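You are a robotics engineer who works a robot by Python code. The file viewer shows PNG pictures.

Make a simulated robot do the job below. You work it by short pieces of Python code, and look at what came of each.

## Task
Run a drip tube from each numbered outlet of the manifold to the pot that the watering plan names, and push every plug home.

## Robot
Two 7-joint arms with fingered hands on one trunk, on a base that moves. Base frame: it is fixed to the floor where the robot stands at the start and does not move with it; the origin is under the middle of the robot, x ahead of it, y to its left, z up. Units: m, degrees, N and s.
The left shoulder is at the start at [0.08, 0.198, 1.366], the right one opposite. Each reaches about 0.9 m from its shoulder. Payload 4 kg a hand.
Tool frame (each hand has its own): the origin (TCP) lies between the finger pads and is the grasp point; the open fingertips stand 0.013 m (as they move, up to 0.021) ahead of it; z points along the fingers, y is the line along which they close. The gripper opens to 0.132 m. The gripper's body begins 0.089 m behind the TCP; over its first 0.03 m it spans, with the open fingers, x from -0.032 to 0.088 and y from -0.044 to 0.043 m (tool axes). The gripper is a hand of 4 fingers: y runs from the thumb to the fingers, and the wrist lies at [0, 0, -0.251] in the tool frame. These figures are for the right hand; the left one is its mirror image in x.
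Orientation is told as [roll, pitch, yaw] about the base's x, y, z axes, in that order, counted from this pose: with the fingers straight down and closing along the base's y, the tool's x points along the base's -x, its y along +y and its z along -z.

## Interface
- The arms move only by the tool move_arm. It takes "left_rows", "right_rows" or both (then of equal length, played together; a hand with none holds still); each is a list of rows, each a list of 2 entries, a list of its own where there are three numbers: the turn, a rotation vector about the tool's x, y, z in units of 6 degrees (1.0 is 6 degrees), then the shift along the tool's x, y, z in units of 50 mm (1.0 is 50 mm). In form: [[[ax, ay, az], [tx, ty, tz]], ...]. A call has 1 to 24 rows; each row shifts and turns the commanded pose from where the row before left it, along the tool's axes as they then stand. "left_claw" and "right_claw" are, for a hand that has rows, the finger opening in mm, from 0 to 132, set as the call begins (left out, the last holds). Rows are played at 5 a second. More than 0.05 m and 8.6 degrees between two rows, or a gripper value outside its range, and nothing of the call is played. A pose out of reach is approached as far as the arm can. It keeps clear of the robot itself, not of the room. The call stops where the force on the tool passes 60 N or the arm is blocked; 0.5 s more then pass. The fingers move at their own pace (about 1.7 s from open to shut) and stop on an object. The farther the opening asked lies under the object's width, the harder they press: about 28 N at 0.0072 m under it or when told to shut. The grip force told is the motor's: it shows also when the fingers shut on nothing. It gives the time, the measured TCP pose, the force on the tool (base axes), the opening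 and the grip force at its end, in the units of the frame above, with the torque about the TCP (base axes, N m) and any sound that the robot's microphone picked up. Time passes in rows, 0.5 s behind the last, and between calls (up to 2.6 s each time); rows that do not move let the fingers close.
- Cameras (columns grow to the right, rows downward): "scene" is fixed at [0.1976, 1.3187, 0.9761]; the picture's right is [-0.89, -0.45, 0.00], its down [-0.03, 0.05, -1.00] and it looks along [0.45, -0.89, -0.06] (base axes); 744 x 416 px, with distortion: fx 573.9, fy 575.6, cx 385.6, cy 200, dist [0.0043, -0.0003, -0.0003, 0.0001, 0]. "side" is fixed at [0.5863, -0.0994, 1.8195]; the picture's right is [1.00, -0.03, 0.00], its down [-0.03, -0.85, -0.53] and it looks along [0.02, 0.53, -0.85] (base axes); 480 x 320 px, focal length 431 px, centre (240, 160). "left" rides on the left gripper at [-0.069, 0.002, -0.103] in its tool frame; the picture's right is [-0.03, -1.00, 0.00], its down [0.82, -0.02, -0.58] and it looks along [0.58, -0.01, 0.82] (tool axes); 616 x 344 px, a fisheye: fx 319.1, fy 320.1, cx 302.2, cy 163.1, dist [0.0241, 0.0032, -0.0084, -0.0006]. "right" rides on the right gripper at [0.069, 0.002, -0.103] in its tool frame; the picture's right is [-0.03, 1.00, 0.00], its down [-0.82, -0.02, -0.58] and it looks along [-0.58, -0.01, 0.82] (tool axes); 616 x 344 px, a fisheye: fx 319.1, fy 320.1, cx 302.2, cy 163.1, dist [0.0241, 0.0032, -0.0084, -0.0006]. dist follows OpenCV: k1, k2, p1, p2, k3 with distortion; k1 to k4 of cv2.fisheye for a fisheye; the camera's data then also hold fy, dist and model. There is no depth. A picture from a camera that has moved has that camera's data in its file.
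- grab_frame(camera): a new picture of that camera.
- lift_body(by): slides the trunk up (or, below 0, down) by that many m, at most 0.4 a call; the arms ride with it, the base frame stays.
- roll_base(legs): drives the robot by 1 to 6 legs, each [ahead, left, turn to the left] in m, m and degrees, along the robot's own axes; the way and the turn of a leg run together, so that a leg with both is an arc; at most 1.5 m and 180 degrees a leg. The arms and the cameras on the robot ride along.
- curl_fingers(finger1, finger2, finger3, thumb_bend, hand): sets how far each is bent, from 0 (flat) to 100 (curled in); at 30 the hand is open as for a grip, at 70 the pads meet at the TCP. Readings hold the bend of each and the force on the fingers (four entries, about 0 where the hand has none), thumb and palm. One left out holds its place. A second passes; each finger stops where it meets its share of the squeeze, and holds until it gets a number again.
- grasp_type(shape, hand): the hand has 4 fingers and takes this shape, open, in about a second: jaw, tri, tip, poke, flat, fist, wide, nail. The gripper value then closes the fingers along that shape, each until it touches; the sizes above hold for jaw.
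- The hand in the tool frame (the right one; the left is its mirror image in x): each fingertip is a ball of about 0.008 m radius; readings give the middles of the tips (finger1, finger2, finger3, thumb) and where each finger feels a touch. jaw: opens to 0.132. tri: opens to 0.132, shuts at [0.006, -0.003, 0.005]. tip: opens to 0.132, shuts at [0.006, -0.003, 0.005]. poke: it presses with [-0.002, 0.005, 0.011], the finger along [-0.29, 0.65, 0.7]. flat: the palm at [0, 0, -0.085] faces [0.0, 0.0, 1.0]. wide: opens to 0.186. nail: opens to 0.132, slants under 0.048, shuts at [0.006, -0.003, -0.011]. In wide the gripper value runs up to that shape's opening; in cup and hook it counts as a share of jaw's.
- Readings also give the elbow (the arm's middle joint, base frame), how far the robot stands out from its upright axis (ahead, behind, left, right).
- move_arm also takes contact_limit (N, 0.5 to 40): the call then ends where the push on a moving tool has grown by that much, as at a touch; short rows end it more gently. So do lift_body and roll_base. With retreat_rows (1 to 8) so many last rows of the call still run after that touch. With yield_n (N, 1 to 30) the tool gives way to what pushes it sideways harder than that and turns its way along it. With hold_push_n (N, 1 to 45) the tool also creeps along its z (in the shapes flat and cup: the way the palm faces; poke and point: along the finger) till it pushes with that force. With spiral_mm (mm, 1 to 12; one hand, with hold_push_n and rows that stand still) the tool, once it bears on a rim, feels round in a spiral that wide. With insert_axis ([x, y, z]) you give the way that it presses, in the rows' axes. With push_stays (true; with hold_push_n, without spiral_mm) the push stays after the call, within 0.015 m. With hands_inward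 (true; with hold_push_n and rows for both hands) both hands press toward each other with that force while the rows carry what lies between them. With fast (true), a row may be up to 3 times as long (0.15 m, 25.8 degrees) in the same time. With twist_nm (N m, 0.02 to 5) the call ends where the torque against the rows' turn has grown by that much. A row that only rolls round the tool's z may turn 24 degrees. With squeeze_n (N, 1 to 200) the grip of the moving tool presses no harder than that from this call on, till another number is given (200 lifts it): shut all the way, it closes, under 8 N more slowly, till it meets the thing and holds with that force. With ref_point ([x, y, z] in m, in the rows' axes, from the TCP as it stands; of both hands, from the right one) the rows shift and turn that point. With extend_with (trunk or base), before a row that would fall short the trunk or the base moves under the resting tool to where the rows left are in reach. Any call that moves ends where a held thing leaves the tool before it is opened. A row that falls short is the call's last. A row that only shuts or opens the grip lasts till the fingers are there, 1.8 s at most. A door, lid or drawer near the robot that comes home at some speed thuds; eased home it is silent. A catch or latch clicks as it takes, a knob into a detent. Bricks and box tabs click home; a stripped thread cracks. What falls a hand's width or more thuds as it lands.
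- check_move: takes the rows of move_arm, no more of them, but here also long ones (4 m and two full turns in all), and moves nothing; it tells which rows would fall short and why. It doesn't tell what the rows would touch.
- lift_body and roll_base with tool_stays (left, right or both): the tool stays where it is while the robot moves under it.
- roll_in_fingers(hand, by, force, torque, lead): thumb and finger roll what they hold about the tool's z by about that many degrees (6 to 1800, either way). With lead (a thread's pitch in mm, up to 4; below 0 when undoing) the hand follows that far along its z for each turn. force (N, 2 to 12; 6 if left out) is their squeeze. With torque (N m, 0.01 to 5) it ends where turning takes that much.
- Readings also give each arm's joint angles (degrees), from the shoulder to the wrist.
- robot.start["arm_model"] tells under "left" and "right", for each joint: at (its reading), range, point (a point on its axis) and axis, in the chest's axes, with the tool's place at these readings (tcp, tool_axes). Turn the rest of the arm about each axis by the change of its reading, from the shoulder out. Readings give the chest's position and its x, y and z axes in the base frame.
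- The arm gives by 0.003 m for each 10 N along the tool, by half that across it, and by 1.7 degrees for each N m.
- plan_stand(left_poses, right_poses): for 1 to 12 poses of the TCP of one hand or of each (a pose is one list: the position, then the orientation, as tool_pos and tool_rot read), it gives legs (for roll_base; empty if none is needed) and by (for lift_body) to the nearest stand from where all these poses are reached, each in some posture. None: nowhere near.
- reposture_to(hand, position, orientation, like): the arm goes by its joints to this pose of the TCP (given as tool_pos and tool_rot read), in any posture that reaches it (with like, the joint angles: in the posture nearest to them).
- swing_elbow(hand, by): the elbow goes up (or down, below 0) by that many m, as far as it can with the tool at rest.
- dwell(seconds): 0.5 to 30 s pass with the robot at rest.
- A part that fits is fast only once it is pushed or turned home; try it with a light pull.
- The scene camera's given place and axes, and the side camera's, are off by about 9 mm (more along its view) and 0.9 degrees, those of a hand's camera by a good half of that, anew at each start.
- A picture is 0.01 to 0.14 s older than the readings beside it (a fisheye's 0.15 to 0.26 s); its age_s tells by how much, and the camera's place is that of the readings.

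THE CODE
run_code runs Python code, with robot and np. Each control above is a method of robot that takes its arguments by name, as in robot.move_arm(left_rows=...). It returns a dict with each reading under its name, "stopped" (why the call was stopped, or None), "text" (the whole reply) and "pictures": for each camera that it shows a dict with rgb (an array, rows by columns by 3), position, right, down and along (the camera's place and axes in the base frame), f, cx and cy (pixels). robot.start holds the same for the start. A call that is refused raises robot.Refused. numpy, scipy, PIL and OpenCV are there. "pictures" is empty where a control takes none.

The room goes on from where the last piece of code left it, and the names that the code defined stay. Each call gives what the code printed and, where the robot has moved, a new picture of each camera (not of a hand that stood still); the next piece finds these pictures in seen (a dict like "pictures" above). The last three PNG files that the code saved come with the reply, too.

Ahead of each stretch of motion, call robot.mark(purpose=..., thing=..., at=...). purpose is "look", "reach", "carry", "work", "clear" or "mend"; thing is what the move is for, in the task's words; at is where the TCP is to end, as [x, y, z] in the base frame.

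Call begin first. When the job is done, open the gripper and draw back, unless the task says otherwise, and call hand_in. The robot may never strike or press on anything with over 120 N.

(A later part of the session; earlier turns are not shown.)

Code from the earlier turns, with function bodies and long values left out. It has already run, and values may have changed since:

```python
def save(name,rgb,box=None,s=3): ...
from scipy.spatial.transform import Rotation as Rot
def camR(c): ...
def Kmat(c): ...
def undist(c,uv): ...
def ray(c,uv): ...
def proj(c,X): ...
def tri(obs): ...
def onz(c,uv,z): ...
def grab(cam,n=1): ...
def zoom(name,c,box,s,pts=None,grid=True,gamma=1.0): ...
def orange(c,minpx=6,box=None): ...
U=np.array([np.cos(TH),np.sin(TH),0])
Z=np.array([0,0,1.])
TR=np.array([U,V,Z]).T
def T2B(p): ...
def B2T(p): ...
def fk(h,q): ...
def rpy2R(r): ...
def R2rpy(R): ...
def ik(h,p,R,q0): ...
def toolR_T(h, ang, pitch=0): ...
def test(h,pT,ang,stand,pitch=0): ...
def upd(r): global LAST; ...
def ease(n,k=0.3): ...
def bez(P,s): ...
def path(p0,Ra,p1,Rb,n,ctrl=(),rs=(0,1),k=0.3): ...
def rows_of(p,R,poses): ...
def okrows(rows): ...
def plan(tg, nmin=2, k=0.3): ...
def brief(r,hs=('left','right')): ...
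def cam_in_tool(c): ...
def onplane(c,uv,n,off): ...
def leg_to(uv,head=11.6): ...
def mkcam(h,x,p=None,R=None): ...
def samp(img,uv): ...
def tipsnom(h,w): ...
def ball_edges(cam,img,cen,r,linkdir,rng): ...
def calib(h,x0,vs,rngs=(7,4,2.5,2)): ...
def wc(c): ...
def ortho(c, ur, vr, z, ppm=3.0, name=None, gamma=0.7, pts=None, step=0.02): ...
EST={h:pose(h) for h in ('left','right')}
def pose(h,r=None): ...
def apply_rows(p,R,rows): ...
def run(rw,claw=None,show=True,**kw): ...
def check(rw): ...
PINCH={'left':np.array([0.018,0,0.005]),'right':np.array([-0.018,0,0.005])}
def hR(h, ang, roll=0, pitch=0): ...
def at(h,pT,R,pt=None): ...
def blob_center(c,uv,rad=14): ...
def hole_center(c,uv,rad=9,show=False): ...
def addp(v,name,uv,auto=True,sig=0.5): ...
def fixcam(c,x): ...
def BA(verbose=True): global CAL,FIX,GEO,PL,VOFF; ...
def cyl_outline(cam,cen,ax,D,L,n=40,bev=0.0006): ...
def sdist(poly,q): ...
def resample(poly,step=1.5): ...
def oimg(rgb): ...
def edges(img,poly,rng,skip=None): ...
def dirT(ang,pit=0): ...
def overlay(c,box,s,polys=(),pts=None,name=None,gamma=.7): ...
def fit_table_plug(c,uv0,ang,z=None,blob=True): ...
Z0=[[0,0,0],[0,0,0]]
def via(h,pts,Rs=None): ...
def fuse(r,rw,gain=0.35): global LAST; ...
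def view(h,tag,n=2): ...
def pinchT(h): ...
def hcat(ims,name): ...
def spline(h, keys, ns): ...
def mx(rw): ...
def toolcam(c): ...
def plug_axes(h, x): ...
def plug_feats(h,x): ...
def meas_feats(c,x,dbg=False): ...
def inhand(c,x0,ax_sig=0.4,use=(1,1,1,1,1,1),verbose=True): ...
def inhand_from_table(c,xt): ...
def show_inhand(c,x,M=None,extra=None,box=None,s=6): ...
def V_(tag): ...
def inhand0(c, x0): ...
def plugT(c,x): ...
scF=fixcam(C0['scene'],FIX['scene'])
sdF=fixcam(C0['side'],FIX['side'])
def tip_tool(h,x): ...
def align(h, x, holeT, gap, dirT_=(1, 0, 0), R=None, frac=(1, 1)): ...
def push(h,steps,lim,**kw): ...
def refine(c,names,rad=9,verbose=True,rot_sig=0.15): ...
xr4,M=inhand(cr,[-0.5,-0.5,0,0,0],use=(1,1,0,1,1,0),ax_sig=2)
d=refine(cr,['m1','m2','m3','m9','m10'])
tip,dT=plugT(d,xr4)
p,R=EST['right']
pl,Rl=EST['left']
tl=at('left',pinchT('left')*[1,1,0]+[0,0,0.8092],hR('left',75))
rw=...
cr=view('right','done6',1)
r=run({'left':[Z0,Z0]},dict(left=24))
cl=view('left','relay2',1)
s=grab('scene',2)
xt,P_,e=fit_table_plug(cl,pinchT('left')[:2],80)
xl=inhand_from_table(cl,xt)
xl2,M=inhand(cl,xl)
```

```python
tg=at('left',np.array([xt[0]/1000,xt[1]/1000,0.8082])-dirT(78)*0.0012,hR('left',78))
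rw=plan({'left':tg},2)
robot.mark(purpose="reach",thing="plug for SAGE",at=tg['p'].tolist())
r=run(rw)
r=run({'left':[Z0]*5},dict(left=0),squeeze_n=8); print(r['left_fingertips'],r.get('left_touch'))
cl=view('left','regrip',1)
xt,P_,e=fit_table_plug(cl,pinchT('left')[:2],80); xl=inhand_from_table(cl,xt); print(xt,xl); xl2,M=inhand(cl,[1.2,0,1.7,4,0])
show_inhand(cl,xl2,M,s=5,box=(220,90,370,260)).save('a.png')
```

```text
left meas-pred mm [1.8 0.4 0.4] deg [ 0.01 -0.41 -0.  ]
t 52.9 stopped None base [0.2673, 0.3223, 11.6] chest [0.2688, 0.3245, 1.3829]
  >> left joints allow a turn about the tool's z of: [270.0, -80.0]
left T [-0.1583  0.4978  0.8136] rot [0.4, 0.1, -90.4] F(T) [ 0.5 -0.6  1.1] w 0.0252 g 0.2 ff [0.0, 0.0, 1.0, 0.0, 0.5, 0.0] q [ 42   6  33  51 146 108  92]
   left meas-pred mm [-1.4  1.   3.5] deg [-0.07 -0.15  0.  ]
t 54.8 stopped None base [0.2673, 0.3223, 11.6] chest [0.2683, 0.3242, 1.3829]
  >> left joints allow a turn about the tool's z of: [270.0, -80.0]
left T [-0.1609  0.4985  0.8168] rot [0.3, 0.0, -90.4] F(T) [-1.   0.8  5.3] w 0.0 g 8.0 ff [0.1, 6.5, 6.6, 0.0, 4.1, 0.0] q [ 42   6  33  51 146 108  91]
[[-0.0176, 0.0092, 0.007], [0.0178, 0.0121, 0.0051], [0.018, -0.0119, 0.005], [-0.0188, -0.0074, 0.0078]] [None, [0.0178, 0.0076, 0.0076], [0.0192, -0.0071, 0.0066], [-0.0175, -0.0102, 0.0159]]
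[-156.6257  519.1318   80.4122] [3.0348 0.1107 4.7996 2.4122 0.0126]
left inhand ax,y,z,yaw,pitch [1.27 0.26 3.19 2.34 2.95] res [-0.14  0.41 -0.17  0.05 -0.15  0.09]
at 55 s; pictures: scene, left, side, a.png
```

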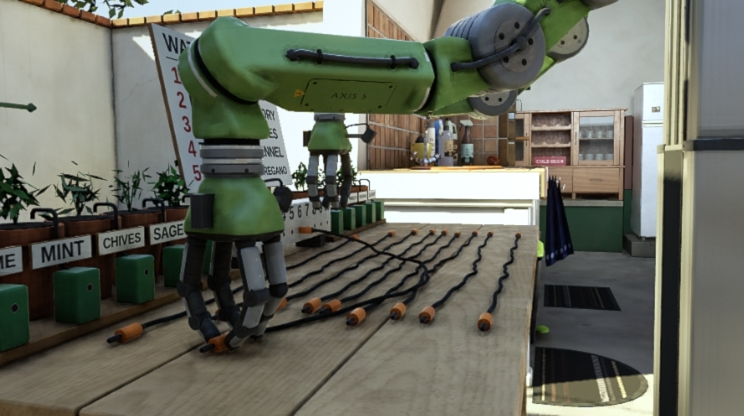

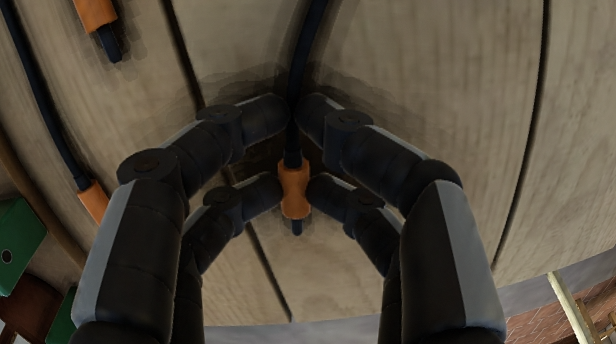

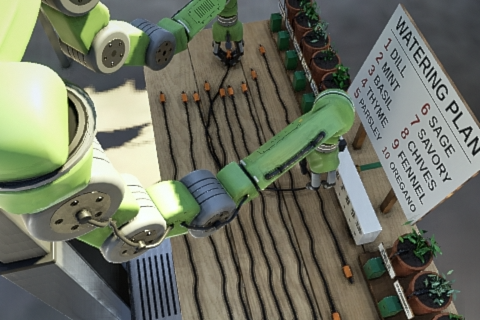

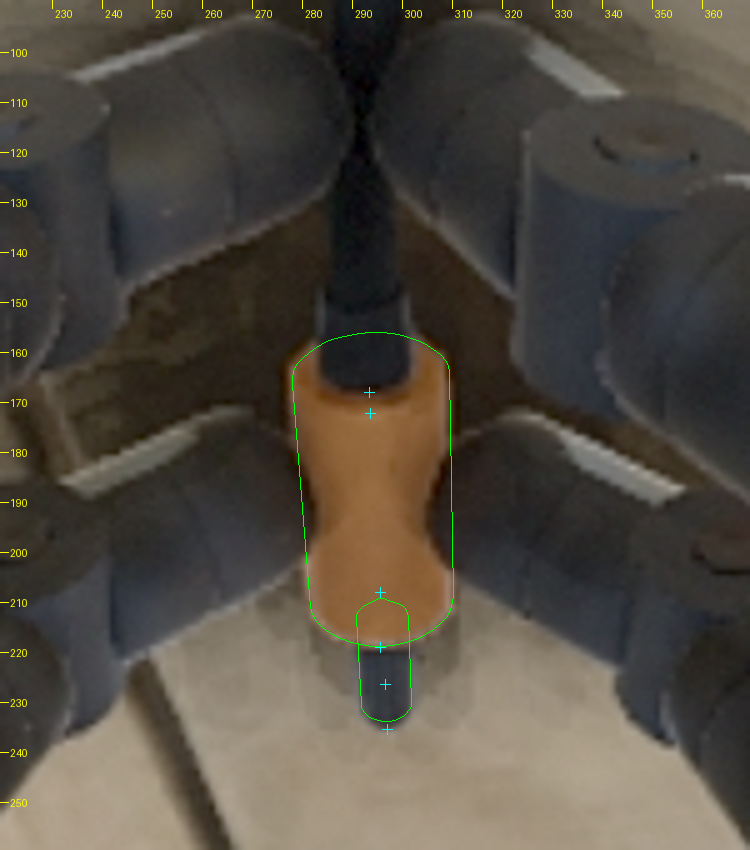

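```python
xl=xl2.copy()
tgt=align('left',xl,HOLE['hsage'],0.016,R=hR('left',0))
def key_of(h,t):
    return B2T(t['p']+t['R']@PINCH[h]),t['R']
def spline(h,keys,ns):
    from scipy.interpolate import PchipInterpolator, CubicHermiteSpline
    p,R=EST[h]; keys=[key_of(h,k) if isinstance(k,dict) else (k[0],hR(h,*k[1:])) for k in keys]
    P=np.array([B2T(p+R@PINCH[h])]+[k[0] for k in keys]); Rs=[R]+[k[1] for k in keys]
    t=np.r_[0,np.cumsum(ns)].astype(float)
    d=PchipInterpolator(t,P).derivative()(t); d[0]*=0.25; d[-1]*=0.1; cs=CubicHermiteSpline(t,P,d)
    W=np.array([Rot.from_matrix(r_@Rs[0].T).as_rotvec() for r_ in Rs]); dw=PchipInterpolator(t,W).derivative()(t); dw[0]*=0.4; dw[-1]*=0.3
    ws=CubicHermiteSpline(t,W,dw); out=[]
    for k in range(1,int(t[-1])+1):
        Rk=Rot.from_rotvec(ws(k)).as_matrix()@Rs[0]; out.append((T2B(cs(k))-Rk@PINCH[h],Rk))
    return rows_of(p,R,out)
rw={'left':spline('left',[((-0.152,0.495,0.875),72,0),((-0.11,0.39,0.905),35,0),tgt],[4,6,7])}
print(mx(rw))
if check(rw):
    robot.mark(purpose="carry",thing="plug for SAGE",at=tgt['p'].tolist())
    r=run(rw); print(r['left_fingertips'],r.get('left_touch'))
    cl=view('left','preSage',1); s=grab('scene',2)
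    xl=inhand0(cl,xl); xl,M=inhand(cl,xl); tip,dT=plugT(cl,xl); print('pin ball',tip,dT)
    q=proj(wc(cl),T2B(HOLE['hsage'])); hc=hole_center(cl,q,9); print(q,hc,B2T(onplane(wc(cl),hc[0],U,T2B(HOLE['hsage'])@U)),HOLE['hsage'])
    hcat([show_inhand(cl,xl,M,extra=[hc[0]],s=6),zoom(None,s,(175,235,265,285),10,pts=[proj(scF,T2B(tip)),proj(scF,T2B(HOLE['hsage']))],gamma=.6)],'a.png')
```

```text
{'left': (np.float64(7.4), 22, 17)}
every row is in reach
   left meas-pred mm [-0.9 -0.2  1.5] deg [-0.05 -0.14  0.24]
t 58.7 stopped None base [0.2673, 0.3223, 11.6] chest [0.2709, 0.3231, 1.3763]
  >> left joints allow a turn about the tool's z of: [210.0, -140.0]
left T [-0.0573  0.3315  0.8605] rot [0.1, -2.8, -170.5] F(T) [-0.2  0.  -0.6] w 0.0 g 7.5 ff [0.0, 6.7, 7.1, 0.0, 0.0, 0.0] q [ 17   6  44  45 139 119  31]
[[-0.0178, 0.0085, 0.0065], [0.0178, 0.0121, 0.0051], [0.018, -0.0119, 0.005], [-0.0188, -0.0074, 0.0078]] [None, [0.0181, 0.0069, 0.0072], [0.0191, -0.0064, 0.006], None]
left inhand ax,y,z,yaw,pitch [1.36 0.06 3.39 1.63 4.18] res [-0.19  1.79 -0.24 -0.03  0.09 -0.06]
pin ball [-0.0119  0.3307  0.8507] [ 0.9997 -0.0109  0.0225]
[297.8613 251.1847] (array([294.16  , 252.5696]), 75.046875) [0.0044 0.3293 0.8508] [0.0044 0.3312 0.8498]
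at 59 s; pictures: scene, left, side, a.png
```

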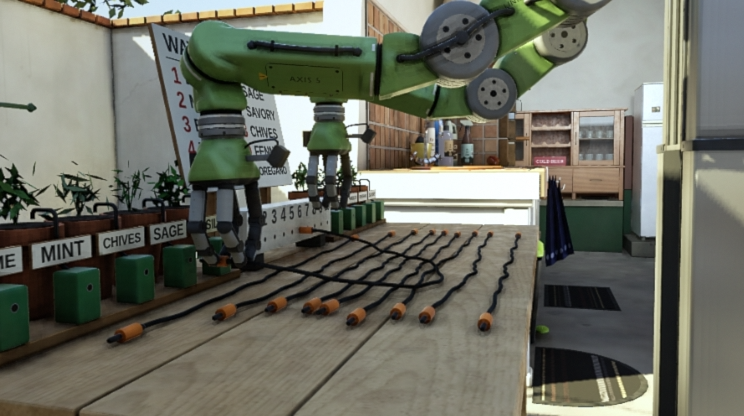

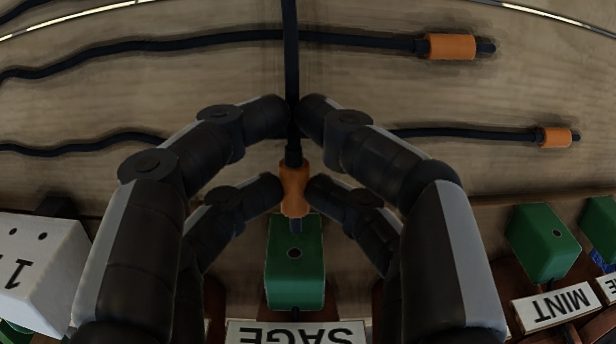

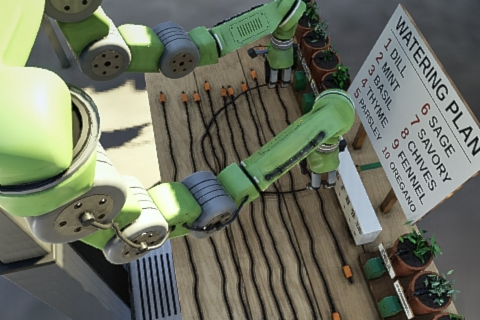

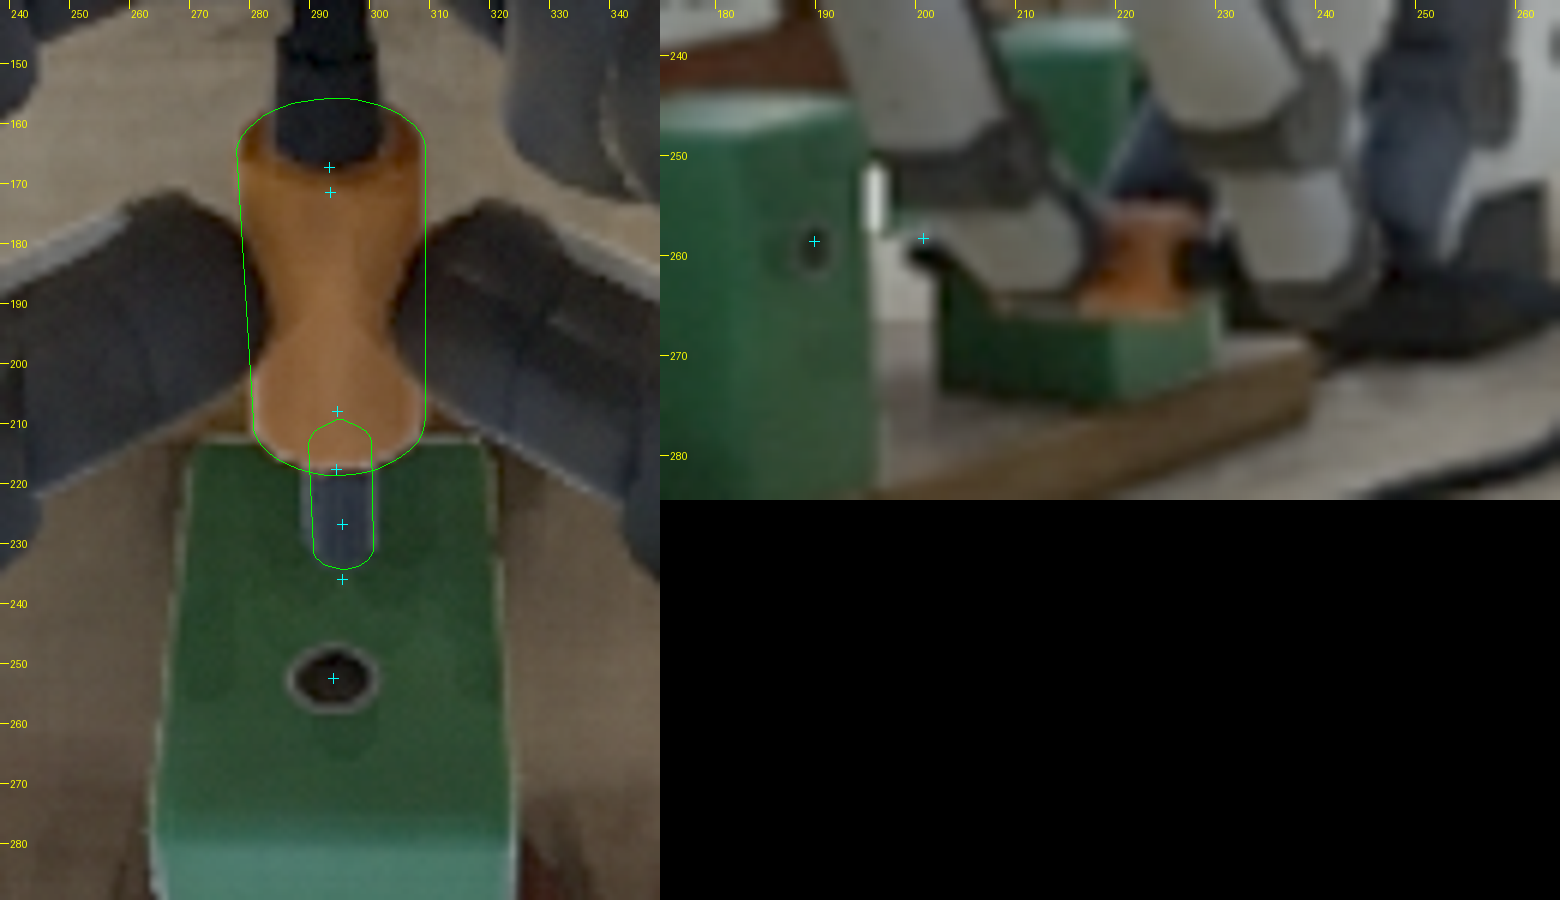

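```python
hT=B2T(onplane(wc(cl),hc[0],U,T2B(HOLE['hsage'])@U))
p,R=EST['left']; d=TR@np.array([0,hT[1]-tip[1],hT[2]-tip[2]+0.0002]); gap=(hT[0]-tip[0])*1000
st=[4,8,11.5,14.5,17,19.5,22]; st=[a+gap-16 for a in st]
rw={'left':rows_of(p,R,[(p+d*min(1,(i+1)/2)+U*a/1000,R) for i,a in enumerate(st)])}
robot.mark(purpose="work",thing="plug into the SAGE socket",at=(p+d+U*0.029).tolist())
r=run(rw,contact_limit=8); print(r.get('left_touch'))
cl=view('left','inSage',1); s=grab('scene',2)
xl2,M=inhand(cl,xl,use=(1,1,0,1,1,0)); tip,dT=plugT(cl,xl2); print('pin ball',tip,dT)
hcat([show_inhand(cl,xl2,M,s=6),zoom(None,s,(175,235,265,285),10,gamma=.6)],'a.png')
```

```text
left meas-pred mm [-1.4 -0.5 -1.6] deg [-0.03  0.01 -0.24]
t 60.4 stopped None base [0.2673, 0.3223, 11.6] chest [0.2695, 0.3237, 1.3762]
  >> left joints allow a turn about the tool's z of: [210.0, -140.0]
left T [-0.0359  0.3298  0.8581] rot [0.1, -2.9, -170.9] F(T) [-2.8  0.4  0.5] w 0.0 g 8.1 ff [0.1, 6.5, 8.1, 0.0, 0.0, 0.1] q [ 16  12  40  41 140 117  32]
[None, [0.0182, 0.0051, 0.007], [0.0189, -0.0074, 0.0069], None]
left inhand ax,y,z,yaw,pitch [1.36 0.38 4.32 1.63 3.96] res [-0.  0. -0.  0. -0. -0.]
pin ball [0.0089 0.3289 0.8483] [ 0.9997 -0.0152  0.0185]
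at 60 s; pictures: scene, left, side, a.png
```

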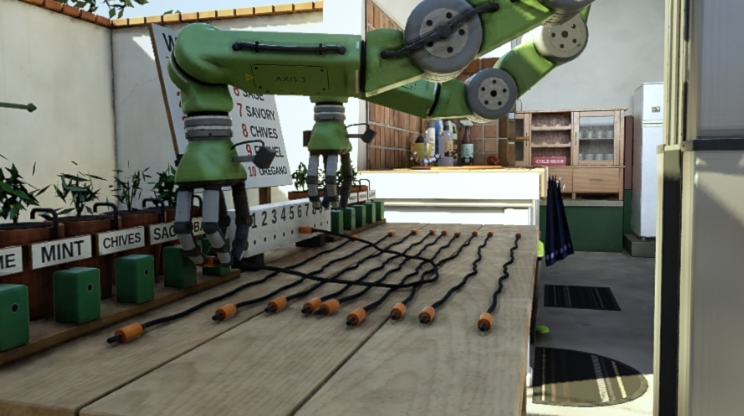

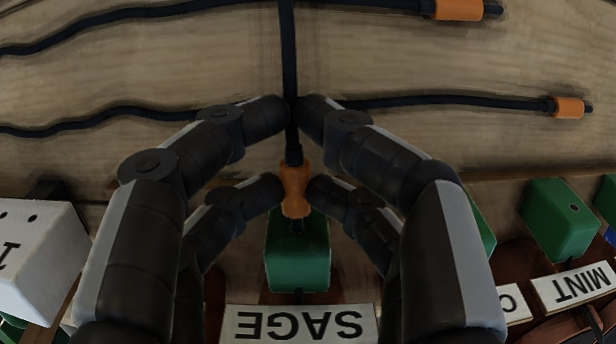

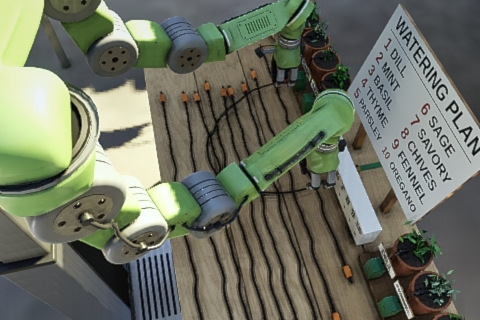

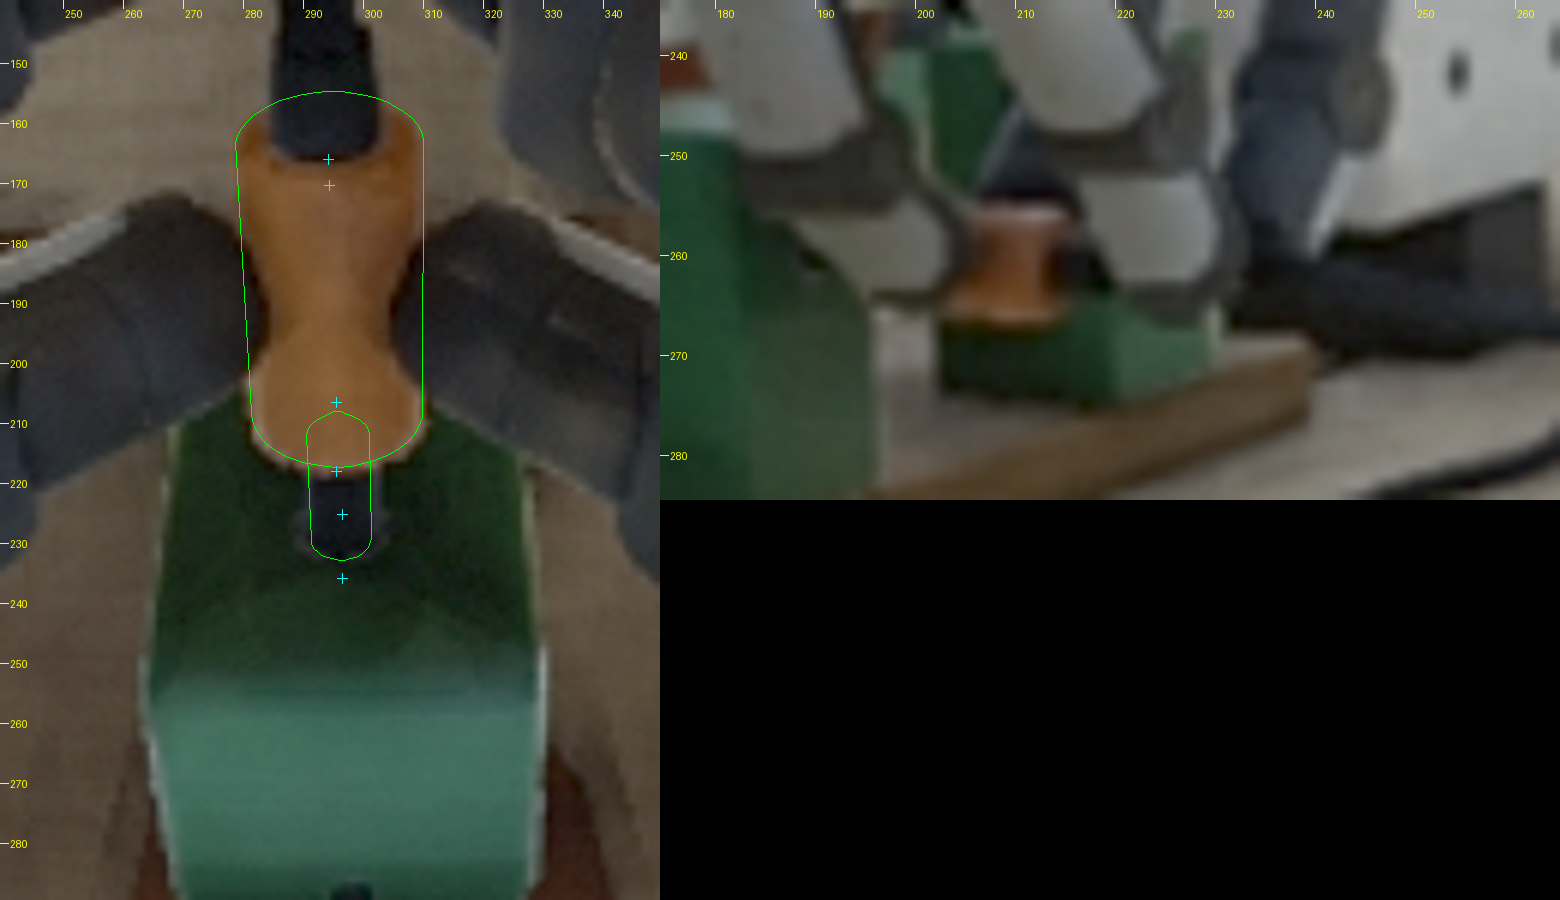

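```python
p,R=EST['left']
st=[0,0,2,4.5,7,9.5,12,14,16]
rw={'left':rows_of(p,R,[(p+U*a/1000+Z*0.15*a/1000,R) for a in st])}
r=run(rw,squeeze_n=20,contact_limit=22); print(r.get('left_touch'),r['left_wrist_torque'])
cl=view('left','pushSage',1); s=grab('scene',2)
xl3,M=inhand(cl,xl2,use=(1,1,0,1,1,0),ax_sig=1); tip,dT=plugT(cl,xl3); print('pin ball',tip,dT)
hcat([show_inhand(cl,xl3,M,s=6),zoom(None,s,(175,235,265,285),10,gamma=.6)],'a.png')
```

```text
left meas-pred mm [-6.9 -0.7 -2.5] deg [-0.11  0.51  0.06]
t 62.6 stopped None base [0.2672, 0.3223, 11.6] chest [0.2675, 0.3226, 1.3753]
  >> left joints allow a turn about the tool's z of: [210.0, -140.0]
  >> heard: snap
left T [-0.0255  0.3295  0.8596] rot [0.2, -3.4, -170.6] F(T) [-13.4   1.2  -0.2] w 0.0 g 20.2 ff [0.0, 15.0, 18.2, 0.0, 0.0, 0.1] q [ 16  16  37  38 141 116  34]
[None, [0.0184, 0.0049, 0.0059], [0.0194, -0.0068, 0.006], None] [-0.01, 0.08, 0.06]
left inhand ax,y,z,yaw,pitch [1.39 0.43 5.56 0.82 2.3 ] res [-0.01  0.01 -0.   -0.    0.   -0.  ]
pin ball [0.0193 0.3286 0.8474] [ 0.9995 -0.0239 -0.0193]
at 63 s; pictures: scene, left, side, a.png
```

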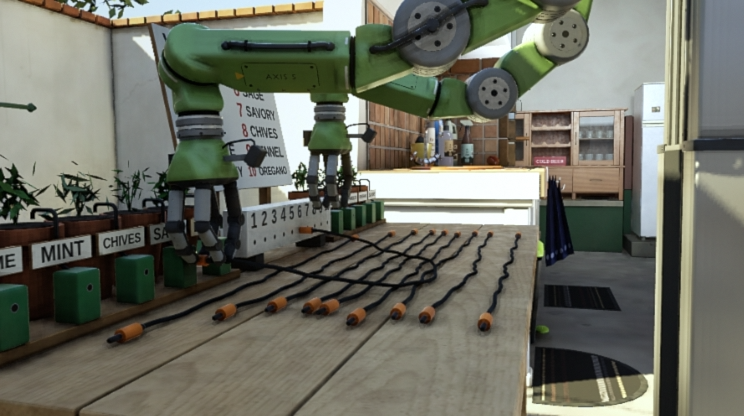

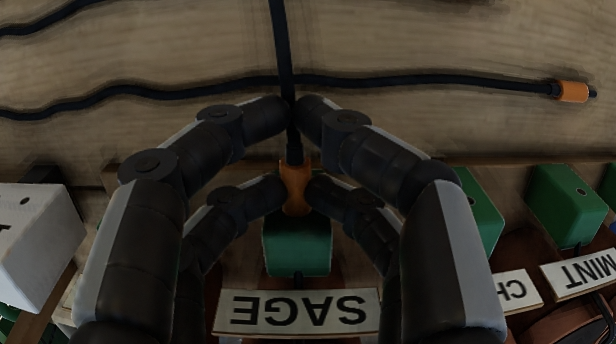

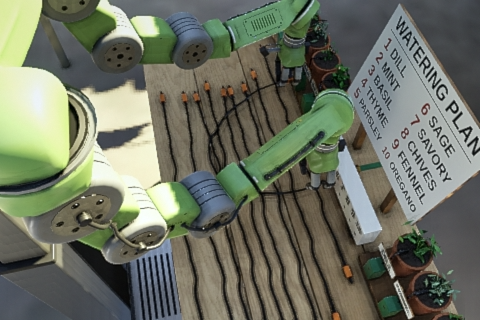

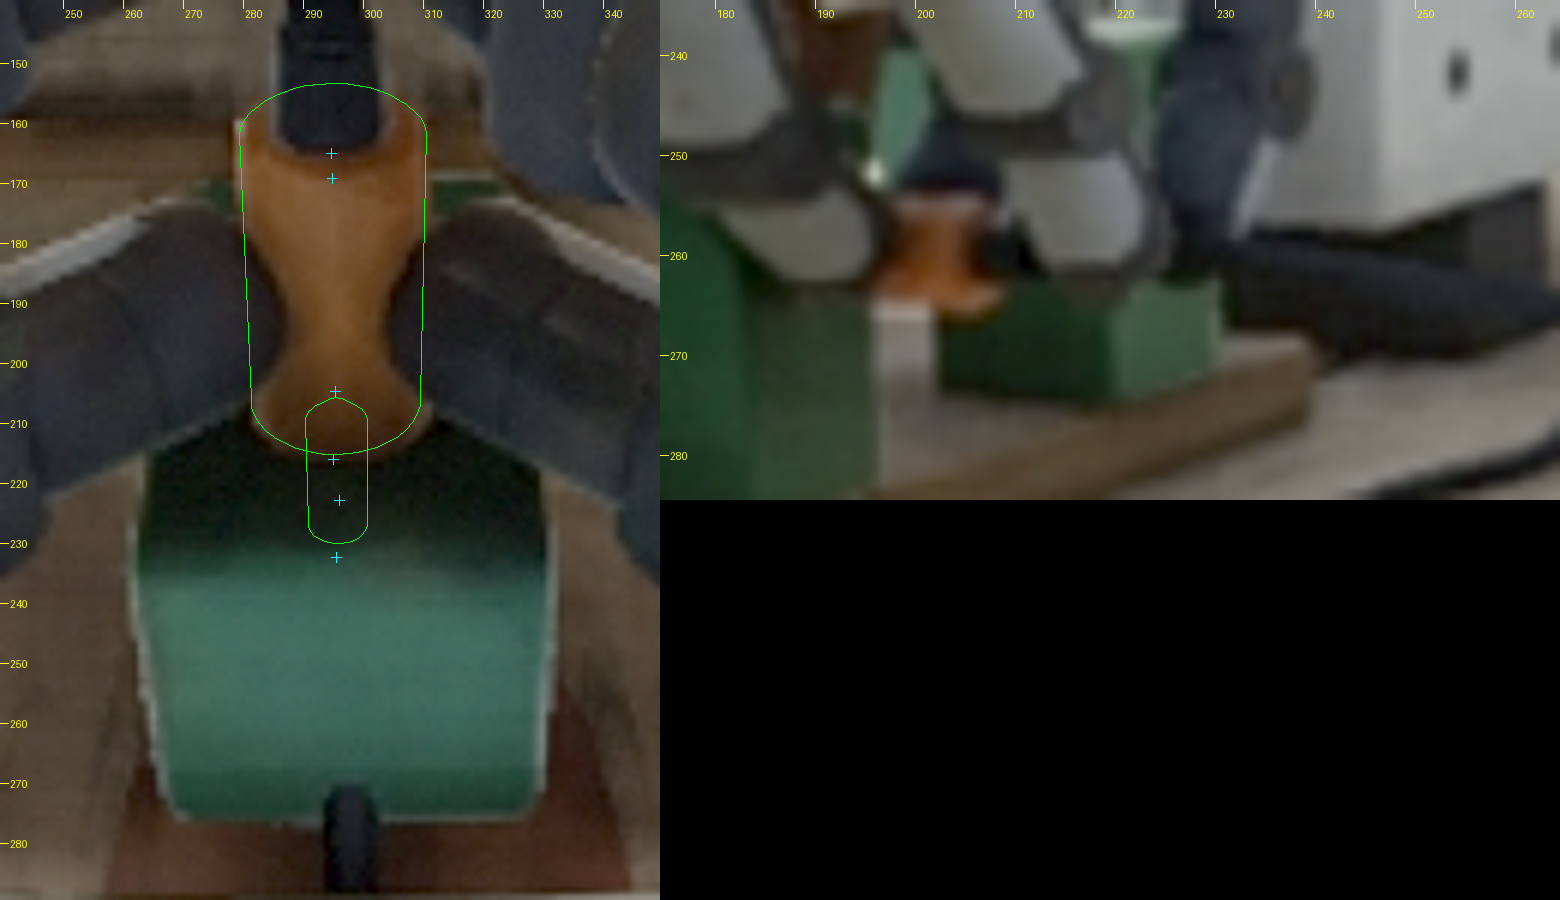

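```python
p,R=EST['left']
r=run({'left':rows_of(p,R,[(p-U*0.0035-Z*0.001,R),(p-U*0.0065-Z*0.002,R)])},squeeze_n=8)
p,R=EST['left']
rw={'left':[Z0]+spline('left',[(pinchT('left')+[-0.004,0,0.02],0,0),((-0.075,0.37,0.905),40,0),((-0.097,0.405,0.885),90,0)],[2,6,7])}
print(mx(rw))
if check(rw):
    robot.mark(purpose="clear",thing="plug in the SAGE socket",at=at('left',(-0.097,0.405,0.885),hR('left',90))['p'].tolist())
    r=run(rw,dict(left=24))
    cl=view('left','hovH',1); s=grab('scene',2); s2=grab('side',2)
    ortho(wc(cl),(-0.34,0.02),(0.26,0.56),0.805,3.5,'a.png')
    d=dict(sdF); d['rgb']=s2['rgb']; ortho(d,(-0.44,0.03),(-0.3,0.56),0.804,1.8,'b.png',step=0.05)
    zoom('c.png',s,(170,210,520,350),4.4,gamma=.7)
```

```text
left meas-pred mm [-0.9 -0.9 -0.4] deg [-0.02  0.11 -0.04]
t 63.5 stopped None base [0.2675, 0.3224, 11.6] chest [0.2694, 0.3246, 1.3759]
  >> left joints allow a turn about the tool's z of: [210.0, -140.0]
left T [-0.0259  0.3293  0.8597] rot [0.1, -3.0, -170.7] F(T) [-4.5  1.   1.1] w 0.0 g 8.5 ff [0.0, 8.0, 10.6, 0.0, 0.0, 0.0] q [ 16  15  38  39 140 116  34]
{'left': (np.float64(8.8), 15, 16)}
every row is in reach
Traceback (most recent call last):
  File "code53", line 9, in <module>
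    r=run(rw,dict(left=24))
  File "code15", line 26, in run
    r=robot.move_arm(**a,**kw); fuse(r,rw)
Refused: row 12 steps farther than a row can; nothing moved
at 63 s; pictures: scene, side
```

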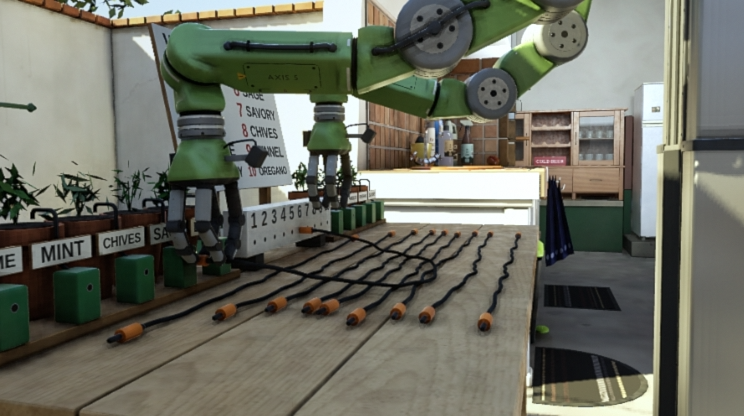

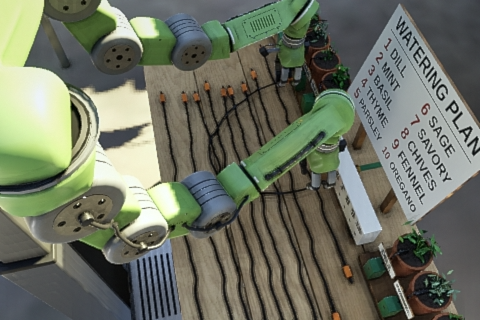

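```python
s=grab('scene',3); s2=grab('side',3)
d=dict(sdF); d['rgb']=s2['rgb']; ortho(d,(-0.44,0.03),(-0.3,0.56),0.805,1.8,'b.png',step=0.05)
zoom('c.png',s,(170,210,520,350),4.4,gamma=.7)
```

```text
at 63 s; pictures: b.png, c.png
```

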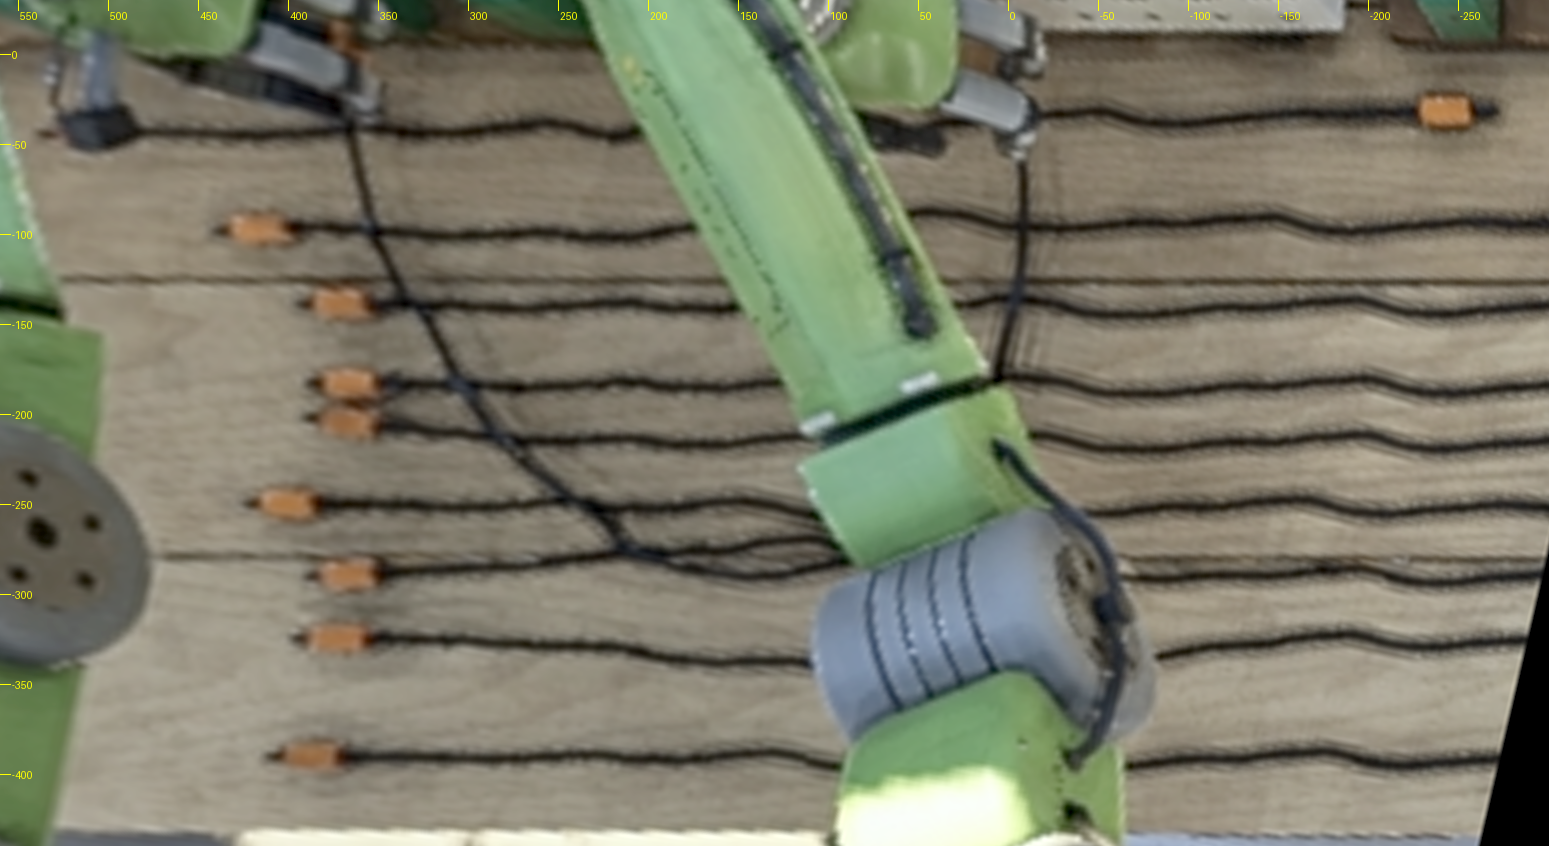

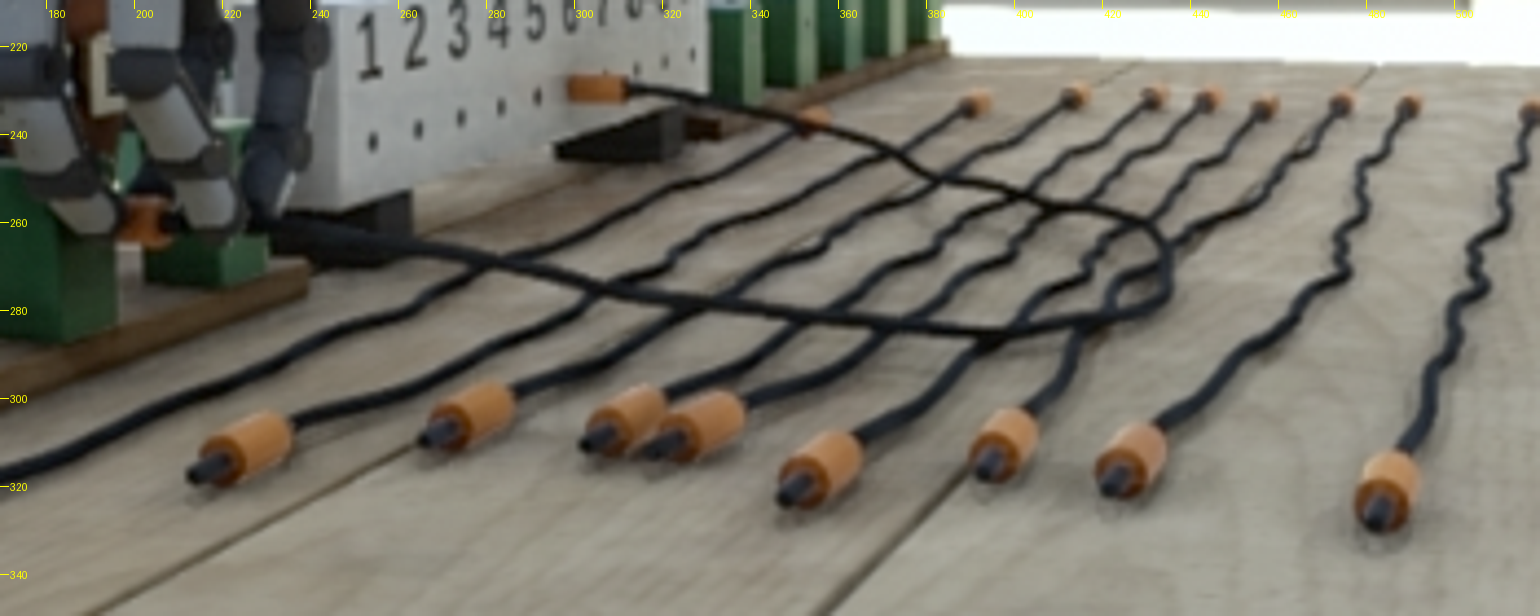

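```python
def fit_rows(h,keys,ns):
    ns=list(ns)
    for it in range(30):
        rows=spline(h,keys,ns); bad=[i for i,(a,b) in enumerate(rows) if np.linalg.norm(a)*6>8.4 or np.linalg.norm(b)>0.97]
        if not bad: return rows
        ns[int(np.searchsorted(np.cumsum(ns),bad[0]+1))]+=1
def pad(rw):
    n=max(len(v) for v in rw.values()); return {h:v+[Z0]*(n-len(v)) for h,v in rw.items()}
L=[Z0]+fit_rows('left',[(pinchT('left')+[-0.006,0,0.02],0,0),((-0.07,0.41,0.895),42,0),((-0.082,0.5095,0.862),90,0)],[2,6,7])
Rr=spline('right',[((-0.03,-0.17,0.895),0,0,2),((-0.021,-0.236,0.858),0,0,3)],[len(L)-7,7])
rw=pad({'left':L,'right':Rr}); print(mx(rw))
if check(rw):
    robot.mark(purpose="reach",thing="plugs of the tube for outlet 1 and DILL",at=at('left',(-0.082,0.5095,0.862),hR('left',90))['p'].tolist())
    r=run(rw,dict(left=84,right=12))
    cl=view('left','preJ',1); cr=view('right','preRake',1)
    xL,PL_,e=fit_table_plug(cl,PL['pLJ'],90); print(xL)
    overlay(cl,(0,0,616,344),2.5,[PL_],name='a.png'); ortho(wc(cr),(-0.16,0.03),(-0.36,-0.13),0.807,6,'b.png',step=0.01)
```

```text
{'left': (np.float64(7.4), 16, 18), 'right': (np.float64(0.2), 16, 18)}
every row is in reach
   left meas-pred mm [-0.5  0.6 -1.1] deg [-0.4  0.2 -0.3]
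   right meas-pred mm [ 3.   0.3 -0.2] deg [0.2  0.1  0.41]
t 67.9 stopped None base [0.2673, 0.3223, 11.6] chest [0.2705, 0.3235, 1.374]
  >> left joints allow a turn about the tool's z of: [280.0, -70.0]
  >> right joints allow a turn about the tool's z of: [130.0, -220.0]
left T [-0.0825  0.4921  0.8659] rot [-0.2, -0.4, -78.7] F(T) [0.  0.5 0.1] w 0.0828 g 0.1 ff [0.0, 0.0, 0.0, 0.1, 0.1, 0.0] q [ 36  20  27  48 141 116 105]
right T [-0.0362 -0.2357  0.8619] rot [0.2, -2.9, 12.0] F(T) [-0.4  0.3 -0.2] w 0.0125 g 0.0 ff [0.0, 0.0, 0.1, 0.1, 0.0, 0.0] q [  4   9  23  70 138 122  43]
[-44.279  511.7073  91.6629]
at 68 s; pictures: scene, right, left, side, a.png, b.png
```

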